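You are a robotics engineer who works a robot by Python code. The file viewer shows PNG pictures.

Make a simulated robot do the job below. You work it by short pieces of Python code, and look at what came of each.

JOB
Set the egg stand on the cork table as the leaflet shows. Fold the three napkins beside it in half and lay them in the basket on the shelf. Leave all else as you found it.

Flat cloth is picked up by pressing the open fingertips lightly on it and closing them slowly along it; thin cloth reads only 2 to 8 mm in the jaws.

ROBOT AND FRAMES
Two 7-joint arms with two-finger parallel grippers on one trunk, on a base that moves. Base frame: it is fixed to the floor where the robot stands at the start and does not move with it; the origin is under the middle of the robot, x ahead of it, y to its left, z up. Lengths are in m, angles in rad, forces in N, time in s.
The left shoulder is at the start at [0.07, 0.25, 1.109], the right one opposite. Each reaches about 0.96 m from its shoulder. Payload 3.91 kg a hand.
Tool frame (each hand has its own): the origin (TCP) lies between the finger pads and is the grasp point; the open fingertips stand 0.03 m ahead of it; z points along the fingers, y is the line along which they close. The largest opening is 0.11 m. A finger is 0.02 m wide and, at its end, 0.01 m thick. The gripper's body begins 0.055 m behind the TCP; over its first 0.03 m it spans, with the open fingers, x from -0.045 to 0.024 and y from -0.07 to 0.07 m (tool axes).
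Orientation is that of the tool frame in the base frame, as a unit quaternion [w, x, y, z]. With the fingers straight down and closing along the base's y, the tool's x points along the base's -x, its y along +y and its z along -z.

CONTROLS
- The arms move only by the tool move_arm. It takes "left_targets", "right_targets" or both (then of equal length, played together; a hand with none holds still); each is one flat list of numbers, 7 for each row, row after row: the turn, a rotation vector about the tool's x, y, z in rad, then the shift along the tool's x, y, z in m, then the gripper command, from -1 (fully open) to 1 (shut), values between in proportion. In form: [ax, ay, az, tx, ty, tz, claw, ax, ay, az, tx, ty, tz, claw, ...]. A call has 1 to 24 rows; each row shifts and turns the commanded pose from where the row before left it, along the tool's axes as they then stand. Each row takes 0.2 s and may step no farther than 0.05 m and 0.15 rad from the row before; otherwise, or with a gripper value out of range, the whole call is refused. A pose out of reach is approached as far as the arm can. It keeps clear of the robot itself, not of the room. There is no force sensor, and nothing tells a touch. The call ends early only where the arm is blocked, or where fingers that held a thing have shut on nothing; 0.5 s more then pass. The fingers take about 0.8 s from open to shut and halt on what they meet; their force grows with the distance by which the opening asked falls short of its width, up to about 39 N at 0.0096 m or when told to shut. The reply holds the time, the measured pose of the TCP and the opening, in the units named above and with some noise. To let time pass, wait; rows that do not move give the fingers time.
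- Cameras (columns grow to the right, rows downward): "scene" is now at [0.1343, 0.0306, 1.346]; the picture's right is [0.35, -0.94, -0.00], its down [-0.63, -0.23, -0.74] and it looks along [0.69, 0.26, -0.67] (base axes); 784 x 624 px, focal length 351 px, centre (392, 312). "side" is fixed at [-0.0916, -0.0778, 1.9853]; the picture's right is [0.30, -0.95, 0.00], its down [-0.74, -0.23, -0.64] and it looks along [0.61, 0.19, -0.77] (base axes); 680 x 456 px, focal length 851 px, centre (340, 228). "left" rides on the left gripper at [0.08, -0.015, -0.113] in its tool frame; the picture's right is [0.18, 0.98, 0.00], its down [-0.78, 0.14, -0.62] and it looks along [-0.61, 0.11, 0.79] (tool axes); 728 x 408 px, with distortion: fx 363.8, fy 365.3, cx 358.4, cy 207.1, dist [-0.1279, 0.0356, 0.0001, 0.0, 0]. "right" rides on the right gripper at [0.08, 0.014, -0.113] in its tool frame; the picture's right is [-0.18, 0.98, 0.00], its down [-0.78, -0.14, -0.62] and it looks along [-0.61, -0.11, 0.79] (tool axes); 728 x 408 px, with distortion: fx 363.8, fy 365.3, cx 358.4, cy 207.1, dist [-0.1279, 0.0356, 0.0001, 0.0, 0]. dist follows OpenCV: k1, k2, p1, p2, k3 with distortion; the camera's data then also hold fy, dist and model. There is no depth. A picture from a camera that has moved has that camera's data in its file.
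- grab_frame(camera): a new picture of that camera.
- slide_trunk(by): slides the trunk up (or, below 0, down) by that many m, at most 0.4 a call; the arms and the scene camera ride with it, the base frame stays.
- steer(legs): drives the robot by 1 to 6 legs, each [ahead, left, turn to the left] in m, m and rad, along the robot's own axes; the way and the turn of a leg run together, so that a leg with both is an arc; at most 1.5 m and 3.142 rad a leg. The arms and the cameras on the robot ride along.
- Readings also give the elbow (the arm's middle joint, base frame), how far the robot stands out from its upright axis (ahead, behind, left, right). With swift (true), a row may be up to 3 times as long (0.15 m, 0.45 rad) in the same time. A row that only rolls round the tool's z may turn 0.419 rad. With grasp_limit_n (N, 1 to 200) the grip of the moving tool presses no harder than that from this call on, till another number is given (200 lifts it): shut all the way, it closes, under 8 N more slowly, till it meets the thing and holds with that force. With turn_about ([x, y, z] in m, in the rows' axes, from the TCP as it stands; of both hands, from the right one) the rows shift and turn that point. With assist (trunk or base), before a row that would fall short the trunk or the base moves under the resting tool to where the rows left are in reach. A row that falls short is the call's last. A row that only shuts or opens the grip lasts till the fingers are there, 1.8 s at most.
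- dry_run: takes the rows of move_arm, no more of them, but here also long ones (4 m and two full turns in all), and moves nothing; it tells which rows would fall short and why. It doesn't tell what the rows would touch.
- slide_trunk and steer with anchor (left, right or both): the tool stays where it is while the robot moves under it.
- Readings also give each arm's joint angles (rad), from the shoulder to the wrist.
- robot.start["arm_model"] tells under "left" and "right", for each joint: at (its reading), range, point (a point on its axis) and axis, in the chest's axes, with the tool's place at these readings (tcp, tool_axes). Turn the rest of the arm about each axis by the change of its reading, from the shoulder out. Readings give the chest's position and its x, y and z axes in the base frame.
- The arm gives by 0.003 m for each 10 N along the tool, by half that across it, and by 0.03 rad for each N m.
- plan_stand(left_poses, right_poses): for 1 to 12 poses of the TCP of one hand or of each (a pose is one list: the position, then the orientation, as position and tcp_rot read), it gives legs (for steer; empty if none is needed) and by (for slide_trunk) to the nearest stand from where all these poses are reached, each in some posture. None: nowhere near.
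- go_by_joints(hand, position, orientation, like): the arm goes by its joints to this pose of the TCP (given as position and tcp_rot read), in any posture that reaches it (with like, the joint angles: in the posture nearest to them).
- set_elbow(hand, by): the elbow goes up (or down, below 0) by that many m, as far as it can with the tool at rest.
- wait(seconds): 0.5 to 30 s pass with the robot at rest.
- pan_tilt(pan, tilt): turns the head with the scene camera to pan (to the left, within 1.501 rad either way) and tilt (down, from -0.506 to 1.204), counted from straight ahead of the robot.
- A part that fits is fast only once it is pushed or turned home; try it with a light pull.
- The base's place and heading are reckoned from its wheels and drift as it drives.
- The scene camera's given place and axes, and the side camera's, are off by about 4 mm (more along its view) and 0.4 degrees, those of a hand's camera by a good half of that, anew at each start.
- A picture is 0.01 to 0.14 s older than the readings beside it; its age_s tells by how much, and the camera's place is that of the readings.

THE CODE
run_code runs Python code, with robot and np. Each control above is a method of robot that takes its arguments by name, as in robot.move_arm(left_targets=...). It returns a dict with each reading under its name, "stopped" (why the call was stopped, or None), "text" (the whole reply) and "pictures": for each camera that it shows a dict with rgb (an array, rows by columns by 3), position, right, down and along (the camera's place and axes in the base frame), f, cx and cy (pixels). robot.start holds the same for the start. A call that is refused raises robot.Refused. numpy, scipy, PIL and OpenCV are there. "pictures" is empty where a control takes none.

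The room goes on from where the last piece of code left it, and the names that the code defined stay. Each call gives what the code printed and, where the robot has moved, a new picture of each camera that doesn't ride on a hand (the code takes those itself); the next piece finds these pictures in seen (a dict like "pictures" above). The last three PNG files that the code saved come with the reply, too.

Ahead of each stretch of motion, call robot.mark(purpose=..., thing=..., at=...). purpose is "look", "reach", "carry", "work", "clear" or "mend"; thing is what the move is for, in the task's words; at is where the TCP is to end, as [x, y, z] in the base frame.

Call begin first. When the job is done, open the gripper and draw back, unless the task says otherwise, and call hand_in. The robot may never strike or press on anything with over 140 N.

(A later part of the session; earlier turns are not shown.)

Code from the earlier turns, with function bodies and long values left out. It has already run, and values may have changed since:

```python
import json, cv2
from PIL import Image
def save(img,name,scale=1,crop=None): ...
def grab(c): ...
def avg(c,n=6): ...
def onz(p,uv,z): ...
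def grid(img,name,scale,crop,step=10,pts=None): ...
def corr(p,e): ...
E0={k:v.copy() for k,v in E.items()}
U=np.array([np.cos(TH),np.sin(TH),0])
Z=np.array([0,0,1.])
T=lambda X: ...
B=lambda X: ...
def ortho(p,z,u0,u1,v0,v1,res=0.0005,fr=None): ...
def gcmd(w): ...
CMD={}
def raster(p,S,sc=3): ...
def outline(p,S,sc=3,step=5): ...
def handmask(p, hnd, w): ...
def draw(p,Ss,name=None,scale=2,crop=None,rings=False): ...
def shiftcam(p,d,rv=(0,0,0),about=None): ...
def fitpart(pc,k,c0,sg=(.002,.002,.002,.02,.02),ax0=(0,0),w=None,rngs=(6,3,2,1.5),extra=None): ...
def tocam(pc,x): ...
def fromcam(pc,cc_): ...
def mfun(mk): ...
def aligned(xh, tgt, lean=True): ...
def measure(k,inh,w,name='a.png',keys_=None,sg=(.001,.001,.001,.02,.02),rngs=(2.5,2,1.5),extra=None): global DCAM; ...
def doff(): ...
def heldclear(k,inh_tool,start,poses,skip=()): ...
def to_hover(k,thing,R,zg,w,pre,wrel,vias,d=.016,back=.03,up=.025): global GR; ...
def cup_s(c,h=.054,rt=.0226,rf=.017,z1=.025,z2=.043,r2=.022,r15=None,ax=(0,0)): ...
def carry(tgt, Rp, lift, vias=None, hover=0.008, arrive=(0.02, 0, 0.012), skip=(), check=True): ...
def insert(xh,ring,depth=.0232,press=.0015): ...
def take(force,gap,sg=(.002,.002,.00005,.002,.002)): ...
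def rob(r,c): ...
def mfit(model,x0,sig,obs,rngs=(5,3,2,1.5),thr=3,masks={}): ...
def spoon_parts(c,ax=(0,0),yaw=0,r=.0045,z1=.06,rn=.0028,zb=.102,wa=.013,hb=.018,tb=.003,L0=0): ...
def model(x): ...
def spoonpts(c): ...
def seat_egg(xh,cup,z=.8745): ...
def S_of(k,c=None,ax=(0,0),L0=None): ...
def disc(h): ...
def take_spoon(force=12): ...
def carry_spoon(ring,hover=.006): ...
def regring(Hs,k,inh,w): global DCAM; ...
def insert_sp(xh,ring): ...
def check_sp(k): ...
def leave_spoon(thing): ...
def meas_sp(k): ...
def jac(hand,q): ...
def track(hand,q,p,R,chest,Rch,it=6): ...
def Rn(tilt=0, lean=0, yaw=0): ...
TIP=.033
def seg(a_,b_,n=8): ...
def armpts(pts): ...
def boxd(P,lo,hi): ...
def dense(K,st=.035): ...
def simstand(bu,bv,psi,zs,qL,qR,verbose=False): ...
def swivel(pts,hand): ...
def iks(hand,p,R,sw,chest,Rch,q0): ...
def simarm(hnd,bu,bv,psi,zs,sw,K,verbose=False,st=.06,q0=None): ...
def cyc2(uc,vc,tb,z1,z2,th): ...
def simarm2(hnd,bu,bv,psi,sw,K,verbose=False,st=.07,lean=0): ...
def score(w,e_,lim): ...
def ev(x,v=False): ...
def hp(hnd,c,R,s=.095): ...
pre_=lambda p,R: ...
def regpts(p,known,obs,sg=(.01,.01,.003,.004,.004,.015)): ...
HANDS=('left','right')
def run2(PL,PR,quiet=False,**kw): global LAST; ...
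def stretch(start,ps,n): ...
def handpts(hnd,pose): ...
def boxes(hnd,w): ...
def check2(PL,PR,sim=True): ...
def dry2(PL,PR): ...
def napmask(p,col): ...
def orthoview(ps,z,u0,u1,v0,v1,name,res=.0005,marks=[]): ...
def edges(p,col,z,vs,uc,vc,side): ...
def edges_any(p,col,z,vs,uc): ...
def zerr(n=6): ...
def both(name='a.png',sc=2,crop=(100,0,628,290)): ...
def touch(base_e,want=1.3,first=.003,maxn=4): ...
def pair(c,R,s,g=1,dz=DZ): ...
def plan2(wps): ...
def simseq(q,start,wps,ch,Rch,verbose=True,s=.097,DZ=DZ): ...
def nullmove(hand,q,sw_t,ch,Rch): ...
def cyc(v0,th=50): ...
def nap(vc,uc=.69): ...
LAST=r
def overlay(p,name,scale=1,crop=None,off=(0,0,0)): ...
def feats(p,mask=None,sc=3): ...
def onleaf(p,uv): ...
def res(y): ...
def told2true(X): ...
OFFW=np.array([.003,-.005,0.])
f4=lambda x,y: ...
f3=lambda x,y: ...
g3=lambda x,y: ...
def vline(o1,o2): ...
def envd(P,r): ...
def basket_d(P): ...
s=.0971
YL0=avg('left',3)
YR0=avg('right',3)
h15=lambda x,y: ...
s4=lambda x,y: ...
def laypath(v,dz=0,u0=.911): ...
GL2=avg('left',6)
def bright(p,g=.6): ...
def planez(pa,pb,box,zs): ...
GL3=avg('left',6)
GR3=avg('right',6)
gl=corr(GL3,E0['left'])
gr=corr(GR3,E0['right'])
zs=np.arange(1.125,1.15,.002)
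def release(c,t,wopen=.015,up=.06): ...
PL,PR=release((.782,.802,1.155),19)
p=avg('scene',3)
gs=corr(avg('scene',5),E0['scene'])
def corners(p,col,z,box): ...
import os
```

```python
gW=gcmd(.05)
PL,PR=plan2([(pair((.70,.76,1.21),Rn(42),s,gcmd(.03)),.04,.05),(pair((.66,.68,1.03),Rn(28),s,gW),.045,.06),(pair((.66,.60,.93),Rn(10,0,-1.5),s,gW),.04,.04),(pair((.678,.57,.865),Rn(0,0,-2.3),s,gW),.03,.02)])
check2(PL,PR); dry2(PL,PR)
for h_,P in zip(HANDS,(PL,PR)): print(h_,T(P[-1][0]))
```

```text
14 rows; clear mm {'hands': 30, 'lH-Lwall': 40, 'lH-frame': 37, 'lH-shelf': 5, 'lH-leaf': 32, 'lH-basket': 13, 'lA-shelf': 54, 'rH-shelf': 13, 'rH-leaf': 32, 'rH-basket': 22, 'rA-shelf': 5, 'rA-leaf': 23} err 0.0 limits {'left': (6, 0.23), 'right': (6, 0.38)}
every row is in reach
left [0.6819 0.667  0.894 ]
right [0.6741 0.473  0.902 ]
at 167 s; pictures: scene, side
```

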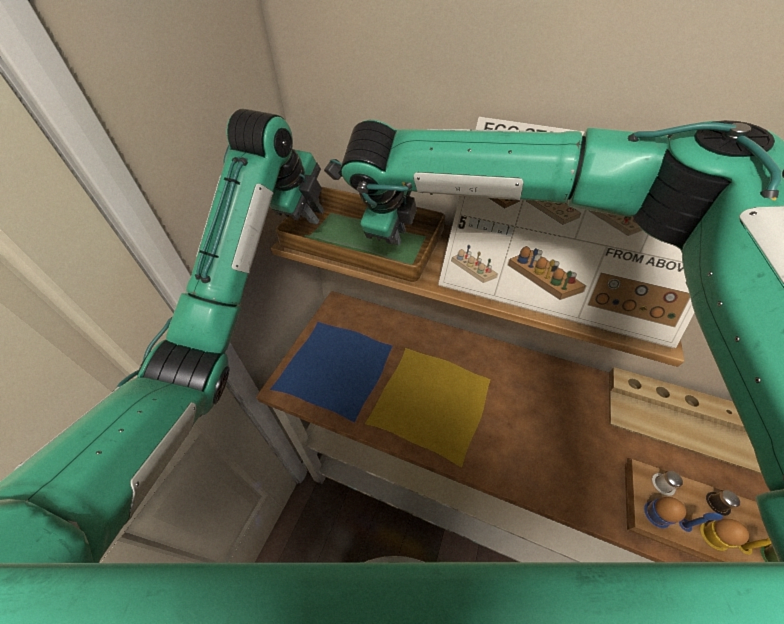

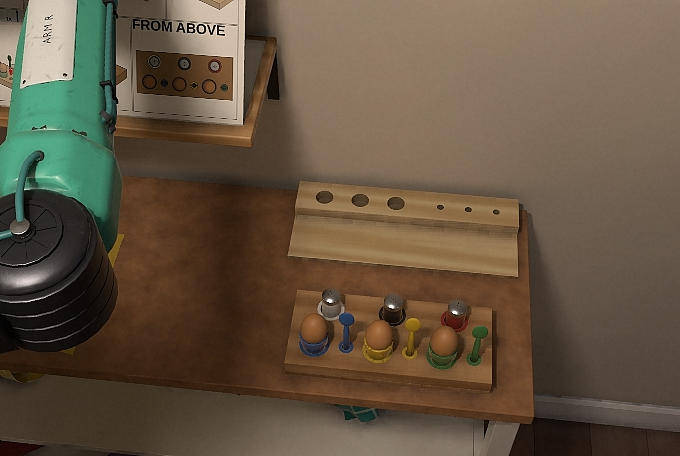

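```python
W1=[(pair((.70,.76,1.21),Rn(42),s,gcmd(.03)),.04,.05),(pair((.655,.68,1.03),Rn(28),s,gW),.045,.06),(pair((.65,.60,.93),Rn(12,0,-1.5),s,gW),.04,.04),(pair((.66,.57,.86),Rn(2,0,-2.3),s,gW),.03,.02)]
PL,PR=plan2(W1); check2(PL,PR)
W2=[(pair((.689,.57,.805),Rn(0,0,-2.3),s,gW),.015,.02),(pair((.689,.57,.797),Rn(0,0,-2.3),s,gW),.01,.02)]
A_,B_=plan2(W1+W2); check2(A_,B_)
q=np.array(LAST['right_joint angles']); ch=np.array(LAST['chest position']); Rch=np.array(LAST['chest axes']).T
for ps in B_:
    q,e_,pts=track('right',q,ps[0],ps[1],ch,Rch); A,r_=armpts(pts); d=envd(A[:-1]+OFFW,r_[:-1]); HP=T(handpts('right',ps))+OFFW
    print(np.round(T(ps[0]),3),round(swivel(pts,'right')),np.round(T(pts[3]),3),np.round(T(pts[5]),3),round(d['shelf']*1000),round(d['leaf']*1000),round(envd(HP,0)['shelf']*1000))
```

```text
14 rows; clear mm {'hands': 30, 'lH-Lwall': 40, 'lH-frame': 37, 'lH-shelf': 32, 'lH-table': 59, 'lH-leaf': 58, 'lH-basket': 14, 'rH-shelf': 32, 'rH-leaf': 52, 'rH-basket': 22, 'rA-shelf': 22, 'rA-leaf': 41} err 0.0 limits {'left': (6, 0.23), 'right': (6, 0.38)}
19 rows; clear mm {'hands': 30, 'lH-Lwall': 40, 'lH-frame': 37, 'lH-shelf': 21, 'lH-table': 0, 'lH-leaf': 53, 'lH-basket': 14, 'rH-shelf': 24, 'rH-table': 6, 'rH-leaf': 50, 'rH-basket': 22, 'rA-shelf': 0, 'rA-leaf': 19} err 0.0 limits {'left': (6, 0.23), 'right': (6, 0.38)}
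[0.746 0.694 1.246] 100 [0.678 0.327 1.455] [0.651 0.694 1.411] 233 144 70
[0.712 0.678 1.242] 103 [0.678 0.322 1.462] [0.6   0.678 1.396] 237 148 67
[0.683 0.66  1.226] 105 [0.678 0.323 1.461] [0.557 0.66  1.368] 235 147 67
[0.668 0.641 1.191] 104 [0.683 0.31  1.441] [0.55  0.641 1.341] 215 133 50
[0.659 0.624 1.153] 103 [0.686 0.297 1.418] [0.55  0.624 1.309] 190 119 32
[0.651 0.607 1.115] 102 [0.688 0.284 1.396] [0.55  0.607 1.276] 166 107 42
[0.644 0.587 1.078] 102 [0.688 0.268 1.374] [0.552 0.587 1.244] 143 97 61
[0.641 0.566 1.044] 101 [0.687 0.247 1.356] [0.561 0.566 1.217] 122 89 58
[0.64  0.543 1.014] 101 [0.685 0.222 1.342] [0.575 0.543 1.193] 102 84 61
[0.641 0.519 0.985] 102 [0.681 0.198 1.329] [0.591 0.52  1.168] 81 82 62
[0.643 0.5   0.956] 103 [0.676 0.181 1.317] [0.609 0.501 1.143] 61 75 61
[0.648 0.488 0.931] 104 [0.672 0.172 1.307] [0.625 0.488 1.119] 43 59 62
[0.654 0.477 0.905] 105 [0.668 0.167 1.296] [0.643 0.477 1.095] 26 44 45
[0.66  0.473 0.888] 105 [0.666 0.168 1.288] [0.655 0.474 1.078] 18 36 34
[0.667 0.473 0.875] 106 [0.665 0.172 1.281] [0.663 0.473 1.065] 12 30 26
[0.674 0.473 0.863] 106 [0.663 0.176 1.275] [0.671 0.473 1.053] 7 25 24
[0.68  0.473 0.85 ] 107 [0.661 0.181 1.268] [0.68  0.473 1.04 ] 2 21 30
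[0.685 0.473 0.839] 107 [0.659 0.185 1.261] [0.685 0.473 1.029] 0 19 41
[0.685 0.473 0.834] 107 [0.658 0.187 1.258] [0.685 0.473 1.024] 0 20 46
at 167 s; pictures: none, as the robot has not moved
```

```python
robot.mark(purpose='reach',thing='yellow napkin',at=[float(x) for x in B_[-1][0]])
r=run2(PL,PR)
both('now.png',sc=1.5,crop=(0,0,728,408))
YL1=corr(avg('left',4),E0['left']); YR1=corr(avg('right',4),E0['right'])
print(zerr())
edges(YL1,'yellow',.793,(.69,.68,.667,.65,.63),.69,.57,1); edges(YR1,'yellow',.7995,(.455,.473,.49,.51,.53),.69,.57,-1)
orthoview([bright(YL1,.7)],.793,.52,.86,.40,.76,'o2.png',res=.0006); orthoview([bright(YR1,.7)],.7995,.52,.86,.40,.76,'o3.png',res=.0006)
Image.fromarray(np.hstack([np.array(Image.open(f)) for f in('o2.png','o3.png')])).save('o2.png'); os.remove('o3.png')
```

```text
14 rows t= 171.3 stop= None
  l pos=[0.6636 0.6656 0.8899] err=[ 0.8 -1.5  0.9] rot=[-0.003  0.001  0.007] gap=0.051 elbow=[0.29 0.74 1.06] q=[ 0.47 -0.05 -0.62  1.27  0.22 -1.65 -1.38]
  r pos=[0.6545 0.4706 0.8977] err=[-0.5 -2.4  0.7] rot=[ 0.002 -0.001  0.003] gap=0.051 elbow=[0.66 0.16 1.29] q=[ 1.25  0.61 -2.03  1.73 -2.04  1.02  0.19]
{'left': array([ 0.9544, -0.5646,  1.2838]), 'right': array([ 0.2193, -2.0198,  0.5882])}
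[[0.69   0.561  0.811  0.25   0.686 ]
 [0.68   0.562  0.81   0.248  0.686 ]
 [0.667  0.5635 0.81   0.2465 0.6867]
 [0.65   0.564  0.8095 0.2455 0.6867]
 [0.63   0.564  0.8105 0.2465 0.6872]] side [0.7025 0.7015 0.6985 0.694  0.693 ]
[[0.455  0.555  0.8075 0.2525 0.6812]
 [0.473  0.5575 0.8075 0.25   0.6825]
 [0.49   0.5605 0.809  0.2485 0.6847]
 [0.51   0.563  0.7505 0.1875 0.6567]
 [0.53   0.564  0.6515 0.0875 0.6077]] side [0.4485 0.4425 0.4435 0.4375 0.439 ]
at 171 s; pictures: scene, side, now.png, o2.png
```

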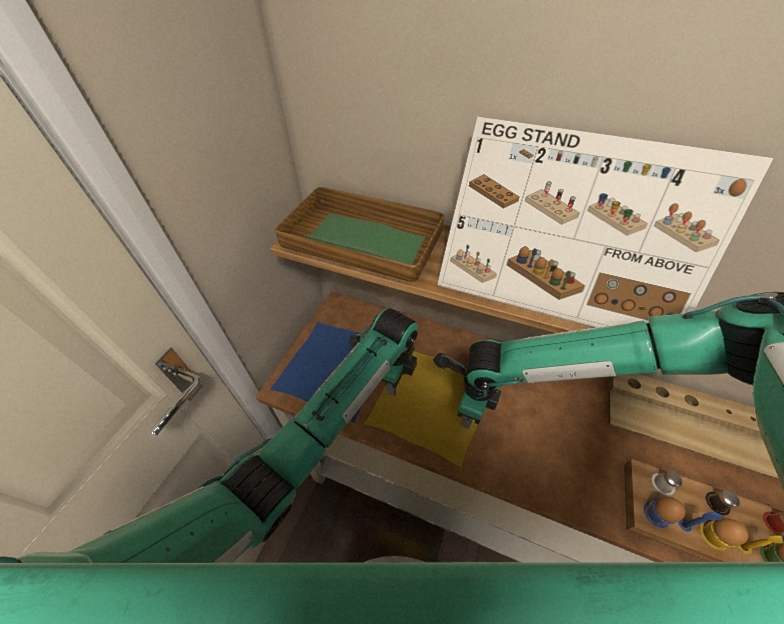

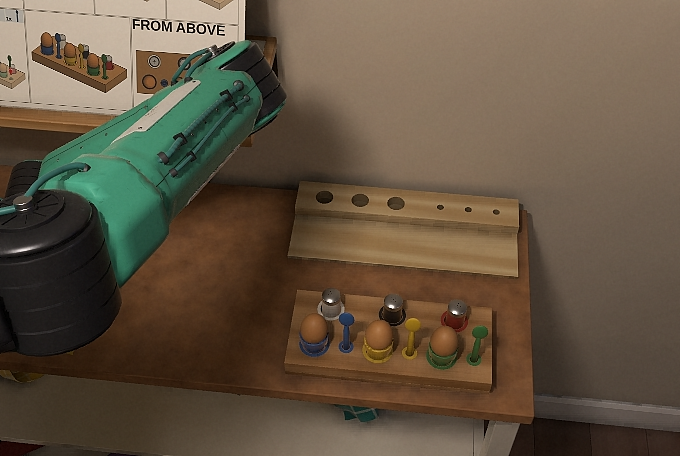

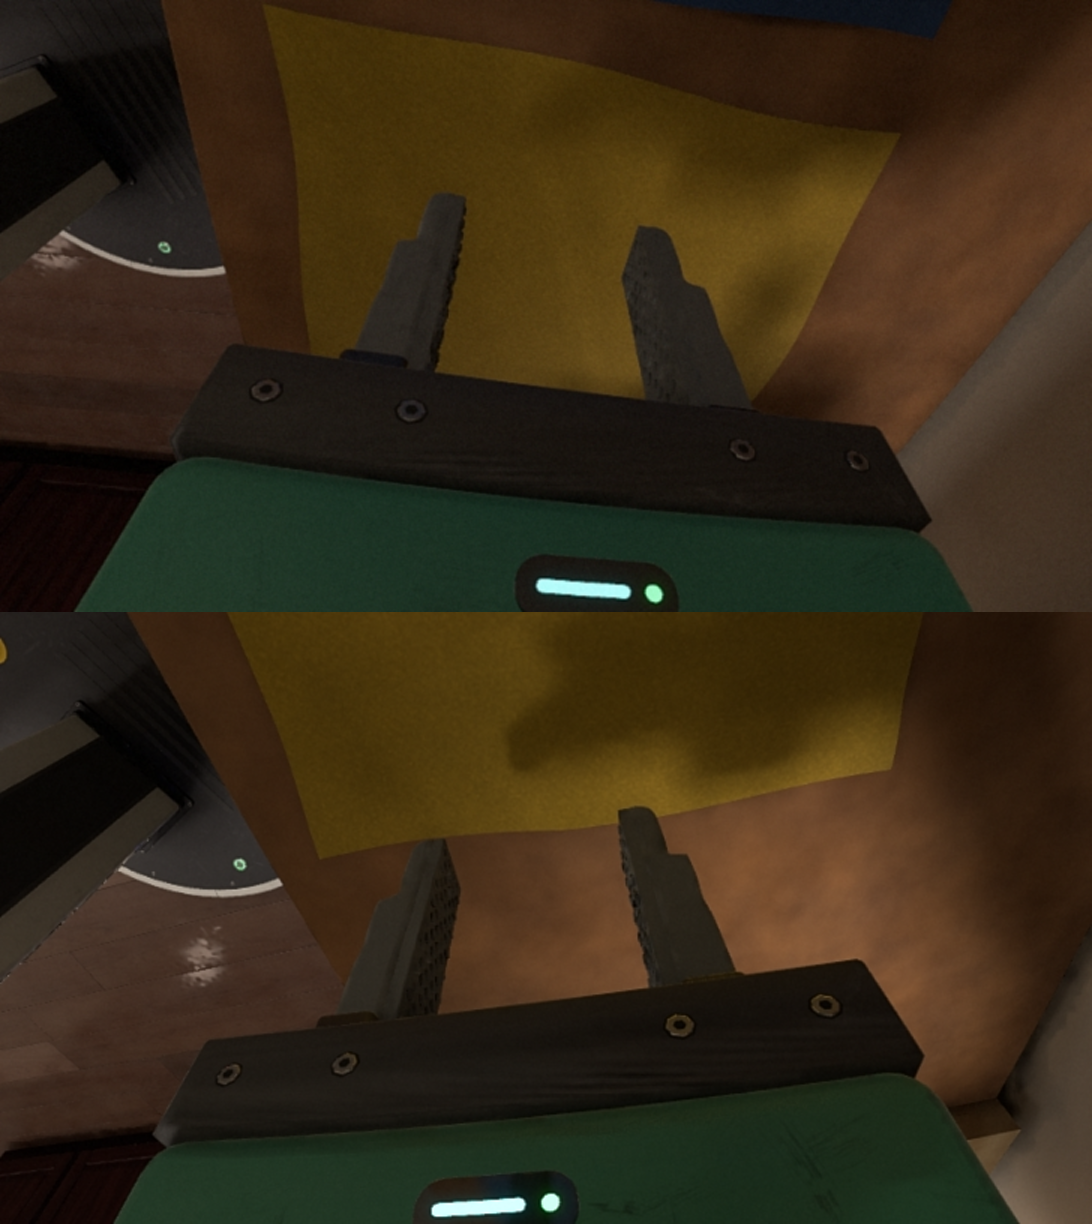

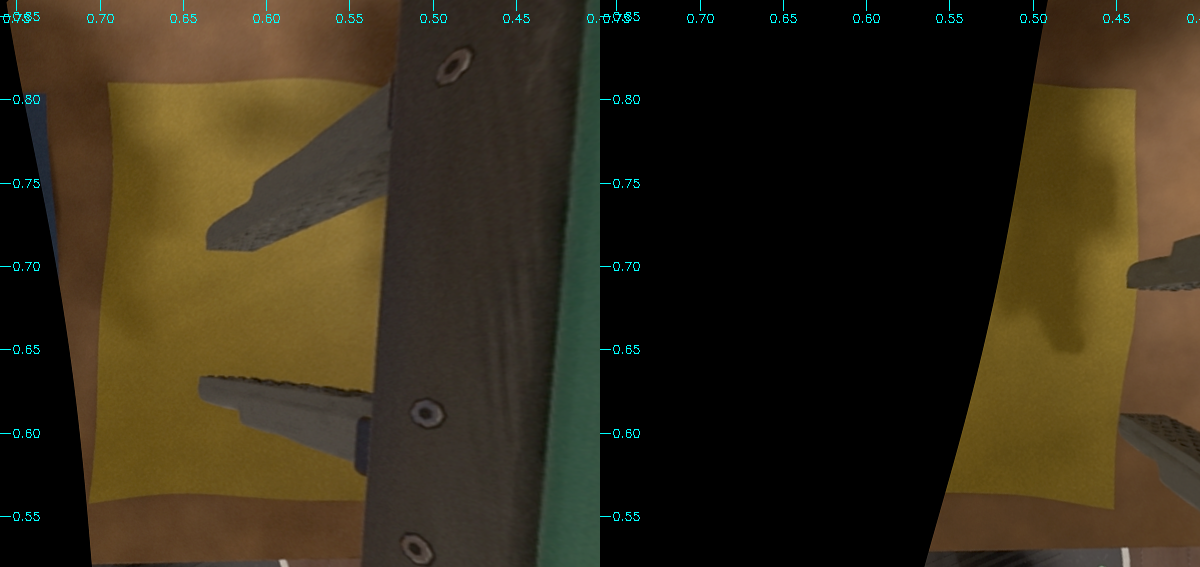

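```python
Ry=Rn(0,0,-2.3)
tgt={'left':B(np.array([.688,.667,.829])),'right':B(np.array([.683,.4735,.838]))}
robot.mark(purpose='reach',thing='yellow napkin',at=[float(x) for x in tgt['right']])
r=robot.set_elbow(hand='right',by=-.085); LAST=r; print(r['stopped'],T(r['right_elbow']),r['right_joint angles'],T(r['right_position']),T(r['left_position']))
PL,PR=plan2([({h_:dict(p=tgt[h_]+Z*.012,R=Ry,g=gW) for h_ in HANDS},.02,.008),({h_:dict(p=tgt[h_],R=Ry,g=gW) for h_ in HANDS},.012,.008)])
res_=check2(PL,PR)
assert res_['rA-shelf']>.015
r=run2(PL,PR); e=zerr(8); print(e); base_e={h_:e[h_][2] for h_ in HANDS}
both('now.png')
edges(corr(avg('left',4),E0['left']),'yellow',.791,(.69,.68,.667,.65,.63),.69,.57,1); edges(corr(avg('right',4),E0['right']),'yellow',.7995,(.455,.473,.49,.51),.69,.57,-1)
```

```text
None [0.6133 0.119  1.2049] [0.902, 0.668, -1.546, 1.73, -2.204, 1.281, 0.009] [0.6542 0.4707 0.8975] [0.6636 0.6655 0.8898]
5 rows; clear mm {'hands': 30, 'lH-shelf': 22, 'lH-table': 0, 'lH-leaf': 54, 'lH-basket': 37, 'rH-shelf': 23, 'rH-table': 9, 'rH-leaf': 49, 'rA-shelf': 23, 'rA-leaf': 47} err 0.0001 limits {'left': (2, 0.29), 'right': (5, 0.67)}
5 rows t= 174.6 stop= None
  l pos=[0.6891 0.6659 0.8298] err=[ 1.1 -1.1  0.8] rot=[0.002 0.001 0.004] gap=0.051 elbow=[0.33 0.73 1.08] q=[ 0.55 -0.12 -0.63  0.96  0.23 -1.47 -1.41]
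  r pos=[0.6814 0.472  0.8385] err=[-1.6 -1.5  0.5] rot=[0.    0.    0.004] gap=0.051 elbow=[0.61 0.14 1.18] q=[ 0.86  0.6  -1.55  1.5  -2.17  1.17 -0.12]
{'left': array([ 1.0053, -0.3266,  1.0513]), 'right': array([-0.5886, -1.0174,  0.4784])}
[[0.69   0.559  0.8115 0.2525 0.6852]
 [0.68   0.56   0.8115 0.2515 0.6857]
 [0.667  0.5615 0.8115 0.25   0.6865]
 [0.65   0.5625 0.811  0.2485 0.6867]
 [0.63   0.5625 0.8115 0.249  0.687 ]] side [0.7015 0.7005 0.6975 0.693  0.691 ]
[[0.455  0.556  0.809  0.253  0.6825]
 [0.473  0.559  0.809  0.25   0.684 ]
 [0.49   0.5615 0.8105 0.249  0.686 ]
 [0.51   0.564  0.8135 0.2495 0.6887]] side [0.4485 0.442  0.437  0.4475 0.438 ]
at 175 s; pictures: scene, side, now.png
```

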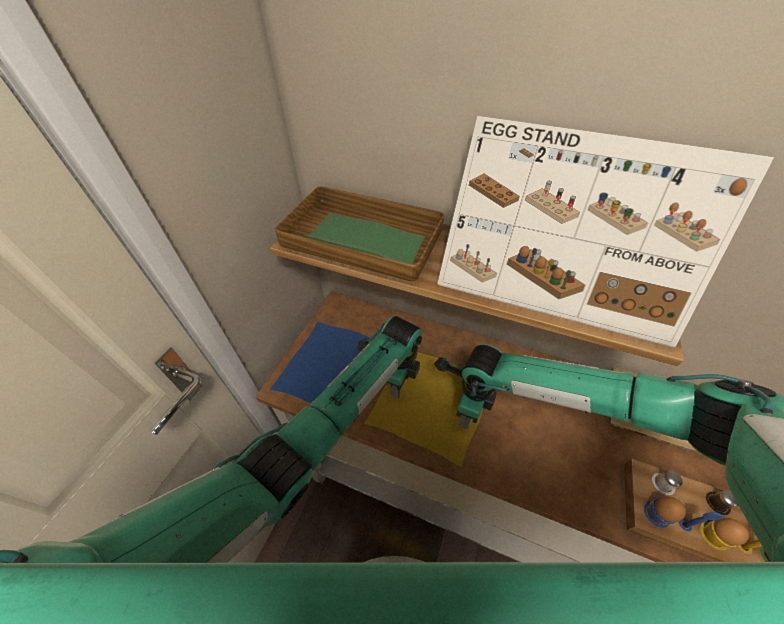

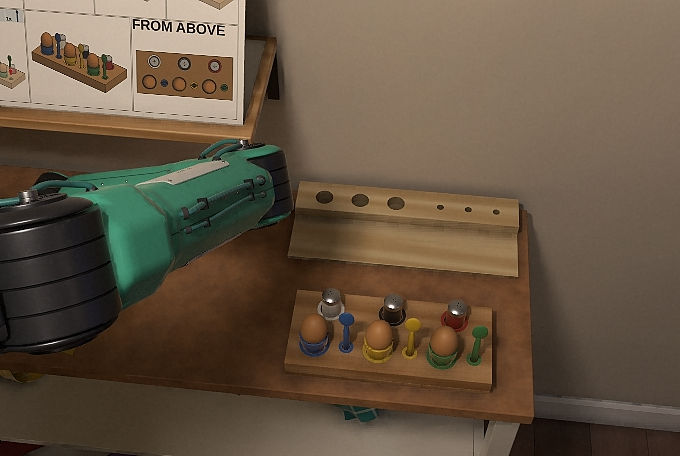

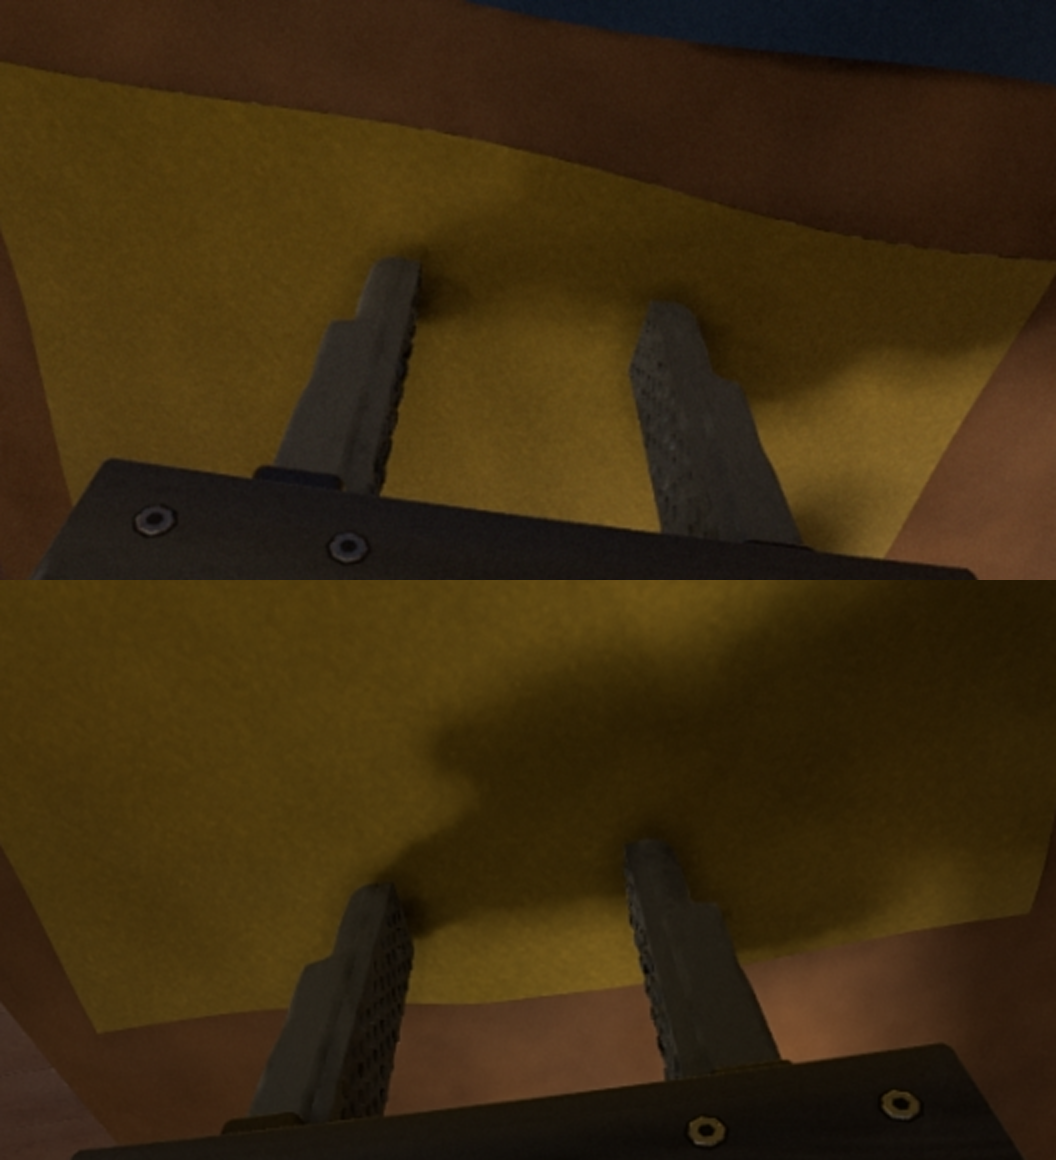

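```python
run2([(CMD['left'][0]-Z*.0055,CMD['left'][1],gW)],[(CMD['right'][0]-Z*.005+U*.002,CMD['right'][1],gW)])
e=zerr(8); pr_={h_:e[h_][2]-base_e[h_] for h_ in HANDS}; print(e,pr_)
```

```text
1 rows t= 175.6 stop= None
  l pos=[0.6894 0.6654 0.8273] err=[ 1.4 -1.6  3.8] rot=[0.006 0.002 0.004] gap=0.0501 elbow=[0.33 0.73 1.08] q=[ 0.56 -0.12 -0.63  0.93  0.23 -1.46 -1.42]
  r pos=[0.6837 0.4725 0.8355] err=[-1.3 -1.   2.5] rot=[-0.    -0.003  0.004] gap=0.0479 elbow=[0.61 0.14 1.18] q=[ 0.86  0.59 -1.55  1.48 -2.17  1.16 -0.13]
{'left': array([ 1.588 , -0.6149,  4.177 ]), 'right': array([-0.4107, -0.6749,  2.268 ])} {'left': np.float64(3.1256390420238978), 'right': np.float64(1.7895584715791335)}
at 176 s; pictures: scene, side
```

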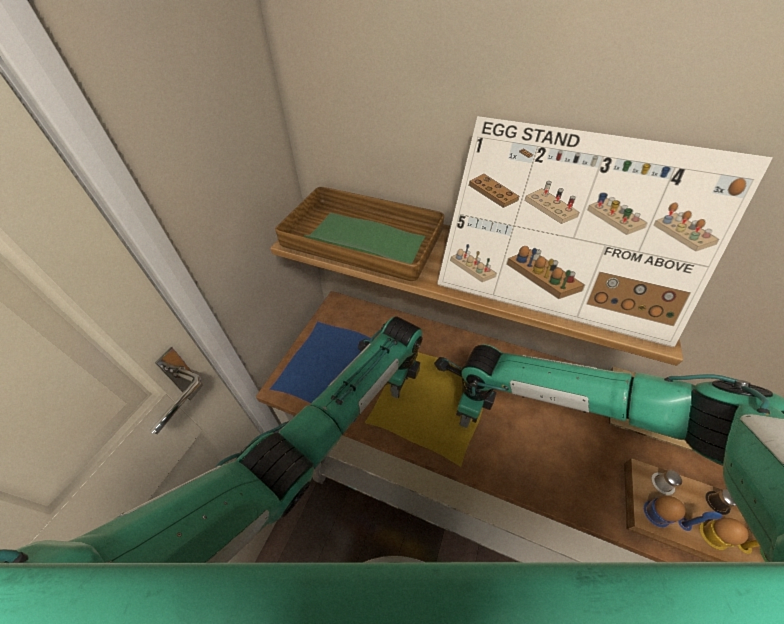

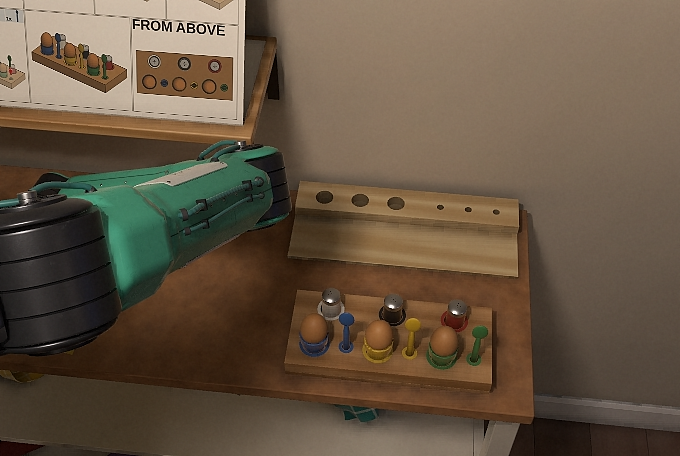

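```python
robot.mark(purpose='work',thing='yellow napkin',at=[float(x) for x in CMD['right'][0]])
gsq=np.linspace(gW,1,9)[1:]
r=run2([(CMD['left'][0]+Z*.0007,CMD['left'][1],float(g)) for g in gsq],[(CMD['right'][0]-Z*.0003,CMD['right'][1],float(g)) for g in gsq])
both('now.png')
print(T(CMD['left'][0]),T(CMD['right'][0]),np.linalg.norm((CMD['left'][0]-CMD['right'][0])[:2]))
```

```text
8 rows t= 179.4 stop= None
  l pos=[0.6895 0.6649 0.8273] err=[ 1.5 -2.1  3.1] rot=[ 0.004 -0.002  0.007] gap=0.0017 elbow=[0.33 0.73 1.08] q=[ 0.55 -0.12 -0.63  0.94  0.23 -1.46 -1.41]
  r pos=[0.6841 0.4727 0.8355] err=[-0.9 -0.8  2.8] rot=[ 0.003 -0.    -0.002] gap=0.002 elbow=[0.61 0.14 1.18] q=[ 0.86  0.59 -1.55  1.48 -2.16  1.16 -0.13]
[0.688  0.667  0.8242] [0.685  0.4735 0.8327] 0.19352325441662058
at 179 s; pictures: scene, side, now.png
```

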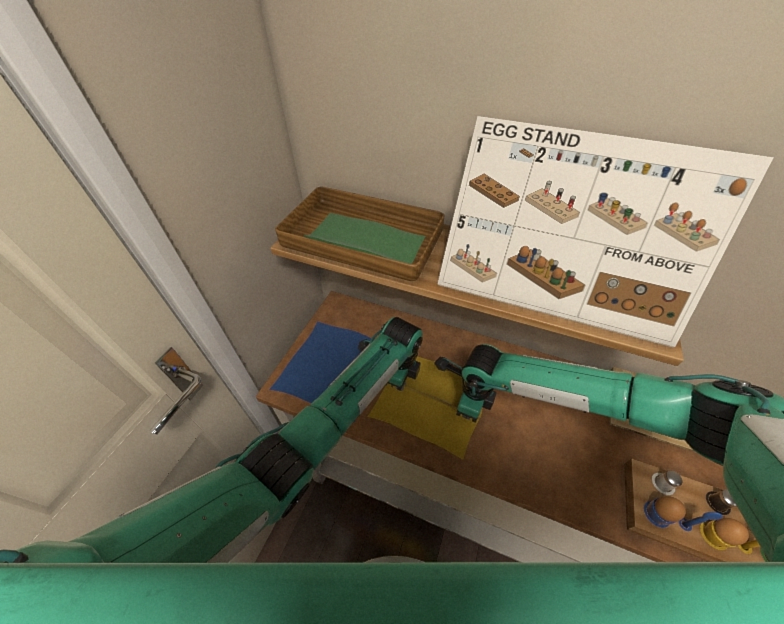

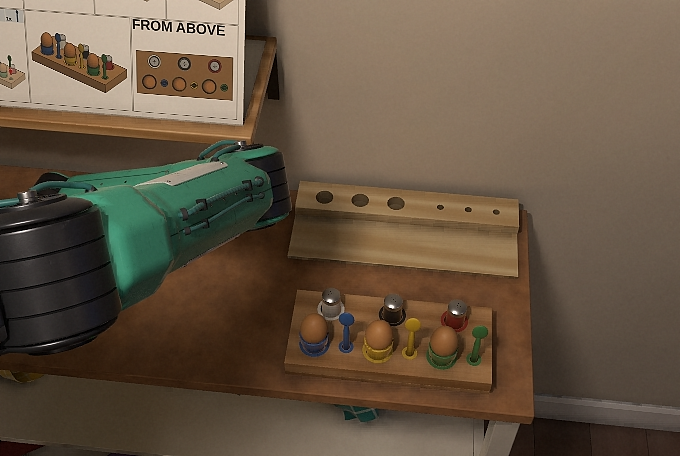

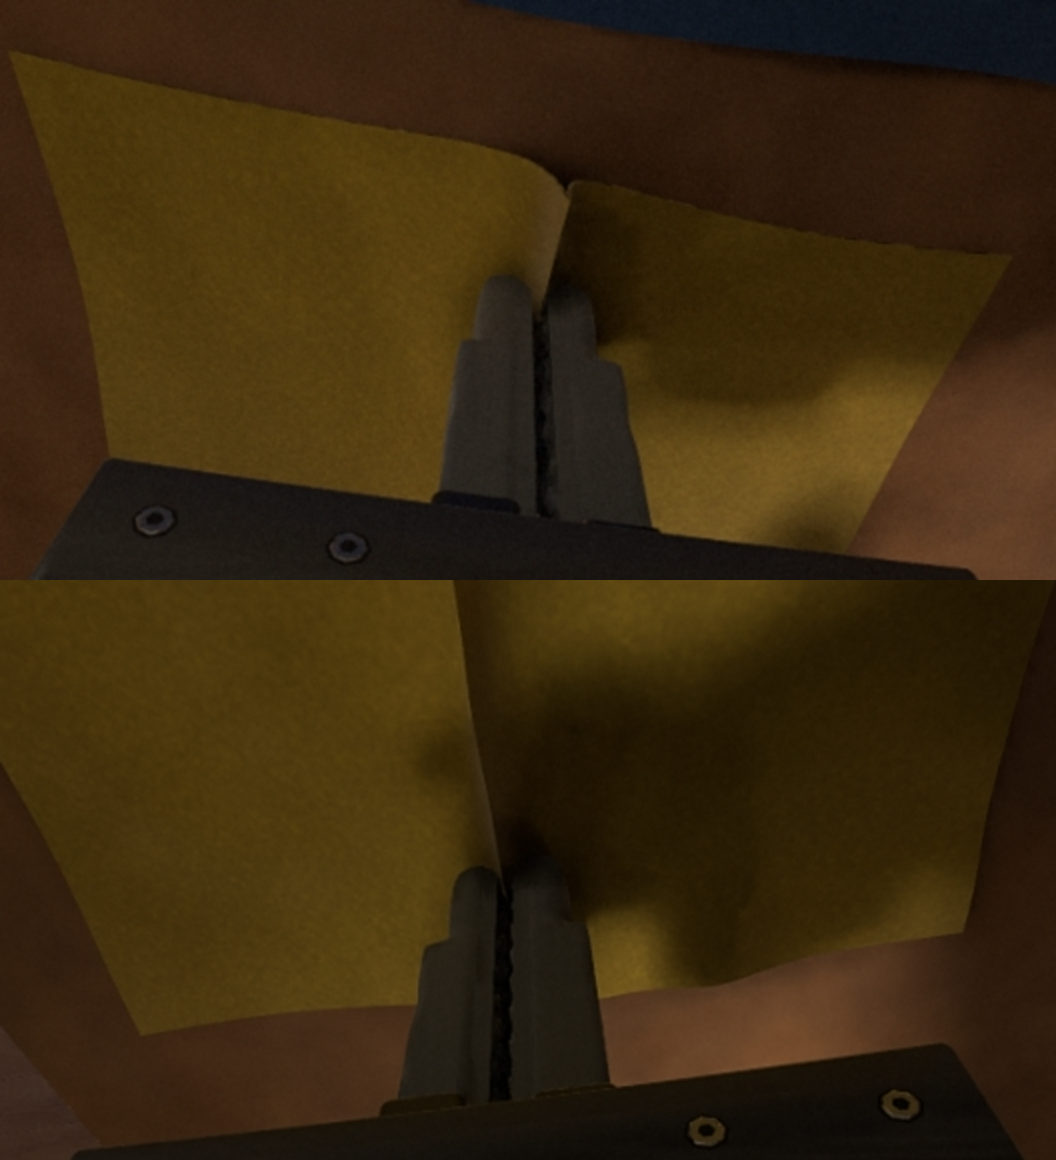

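```python
s=.0968
def carry(u,v,yaw,vb=.802,ub=.903):
    return [(pair((u-.005,v,.82),Rn(0,0,yaw),s),.015,.01),(pair((u-.027,v,.86),Rn(7,0,yaw*.7),s),.022,.02),(pair((.648,v+(vb-v)*.12,.975),Rn(25),s),.03,.04),(pair((.675,min(.765,(v+.83)/2),1.16),Rn(45),s),.04,.05),(pair((.712,.765,1.335),Rn(53),s),.04,.04),(pair((.82,.795,1.335),Rn(50),s),.035,.04),(pair((ub,vb,1.315),Rn(42),s),.025,.02)]
PL,PR=plan2(carry(.6865,.570,-1.5))
res_=check2(PL,PR); dry2(PL,PR); print(len(PL))
assert min(v_ for k,v_ in res_.items() if 'table' not in k)>.018
robot.mark(purpose='work',thing='yellow napkin',at=[float(x) for x in PR[8][0]])
r=run2(PL[:9],PR[:9]) if False else None
for x,y in zip(PL,PR): print(T((x[0]+y[0])/2+x[1][:,2]*TIP))
```

```text
25 rows; clear mm {'hands': 29, 'lH-Lwall': 29, 'lH-frame': 36, 'lH-back': 51, 'lH-shelf': 29, 'lH-table': 3, 'lH-leaf': 60, 'lH-basket': 45, 'rH-back': 51, 'rH-shelf': 27, 'rH-table': 11, 'rH-leaf': 53, 'rH-basket': 60, 'rA-shelf': 23, 'rA-leaf': 48} err 0.0 limits {'left': (2, 0.29), 'right': (6, 0.03)}
every row is in reach
25
[0.685  0.5702 0.8028]
[0.6815 0.57   0.8173]
[0.673  0.57   0.8354]
[0.6635 0.5705 0.8543]
[0.6575 0.575  0.8803]
[0.6546 0.582  0.9095]
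[0.6517 0.5892 0.9388]
[0.6505 0.5982 0.9681]
[0.6524 0.6138 1.0035]
[0.6577 0.6335 1.0392]
[0.6629 0.6533 1.075 ]
[0.6681 0.6731 1.1109]
[0.6738 0.6919 1.1473]
[0.6804 0.7085 1.1842]
[0.6881 0.7229 1.2215]
[0.696  0.7368 1.2589]
[0.7039 0.7507 1.2964]
[0.7224 0.7655 1.3278]
[0.7537 0.7766 1.335 ]
[0.7871 0.7858 1.335 ]
[0.8206 0.7932 1.3329]
[0.8442 0.7968 1.3289]
[0.8678 0.799  1.3234]
[0.8913 0.801  1.3178]
[0.903 0.802 1.315]
at 179 s; pictures: scene, side
```

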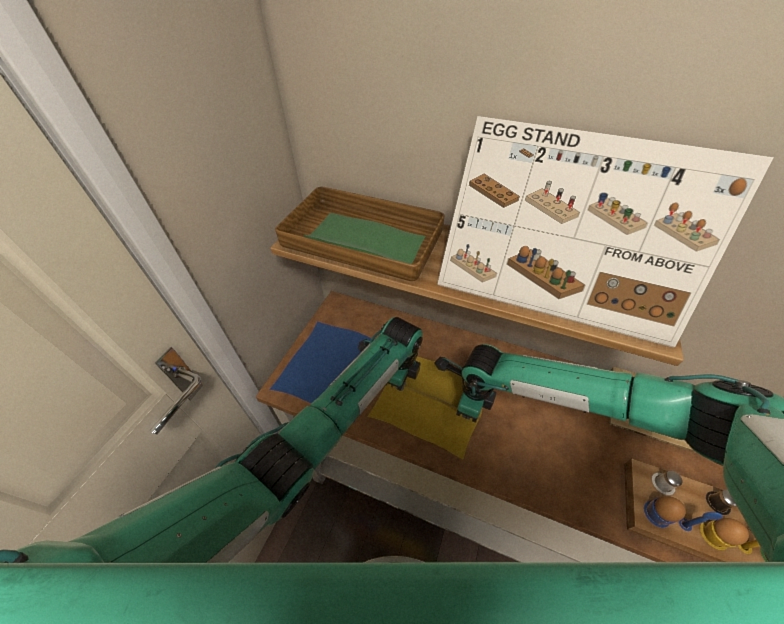

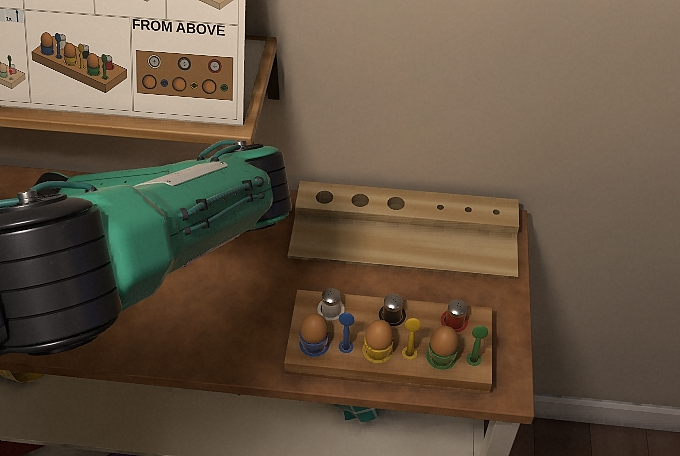

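```python
W=carry(.6865,.570,-1.5); W[2]=(pair((.648,.575,.965),Rn(23),s),.028,.04)
PL,PR=plan2(W[:3]); check2(PL,PR)
robot.mark(purpose='work',thing='yellow napkin',at=[float(x) for x in PR[-1][0]])
r=run2(PL,PR); BL0=avg('left',2)
ok_=all(napmask(grab(h_),'yellow')[60:135,300:400].mean()>.1 for h_ in HANDS) and min(r['left_finger_gap'],r['right_finger_gap'])>.001
both('lift.png',sc=1.5,crop=(0,0,728,408))
if ok_:
    PL,PR=plan2(W[3:]); res_=check2(PL,PR); assert min(v_ for k,v_ in res_.items() if 'table' not in k)>.018
    robot.mark(purpose='carry',thing='yellow napkin',at=[float(x) for x in PR[-1][0]])
    r=run2(PL,PR)
    both('now.png',sc=1.5,crop=(0,0,728,408))
    p=avg('scene',3); save(p,'sc.png',4,(260,100,500,320))
```

```text
9 rows; clear mm {'hands': 30, 'lH-shelf': 28, 'lH-table': 3, 'lH-leaf': 59, 'lH-basket': 44, 'rH-shelf': 28, 'rH-table': 11, 'rH-leaf': 54, 'rA-shelf': 23, 'rA-leaf': 48} err 0.0 limits {'left': (2, 0.29), 'right': (5, 0.32)}
9 rows t= 181.7 stop= None
  l pos=[0.6364 0.6699 0.9924] err=[ 1.3 -1.9  1. ] rot=[0.006 0.007 0.006] gap=0.0017 elbow=[0.23 0.76 1.03] q=[ 0.32  0.05 -0.61  1.77  0.13 -1.62 -1.3 ]
  r pos=[0.6344 0.4769 1.0001] err=[-0.7 -1.3  0.7] rot=[ 0.002  0.005 -0.002] gap=0.002 elbow=[0.62 0.12 1.23] q=[ 0.98  0.69 -1.58  2.07 -2.55  1.56  0.26]
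18 rows; clear mm {'hands': 30, 'lH-Lwall': 29, 'lH-frame': 35, 'lH-back': 51, 'lH-shelf': 55, 'lH-basket': 54, 'rH-back': 51, 'rH-shelf': 58, 'rH-leaf': 57, 'rH-basket': 59} err 0.0 limits {'left': (6, 0.31), 'right': (6, 0.04)}
18 rows t= 187.5 stop= None
  l pos=[0.8827 0.897  1.3358] err=[ 1.7 -1.8  0.3] rot=[0.001 0.004 0.007] gap=0.0017 elbow=[0.44 0.86 1.28] q=[ 1.19  0.07 -0.32  1.08  0.45 -1.47 -1.63]
  r pos=[0.8803 0.7042 1.3431] err=[-0.6 -1.  -0.4] rot=[-0.001 -0.003 -0.001] gap=0.002 elbow=[0.66 0.34 1.5 ] q=[ 1.81  0.17 -1.74  1.21 -2.04  1.43 -0.1 ]
at 188 s; pictures: scene, side, lift.png, now.png, sc.png
```

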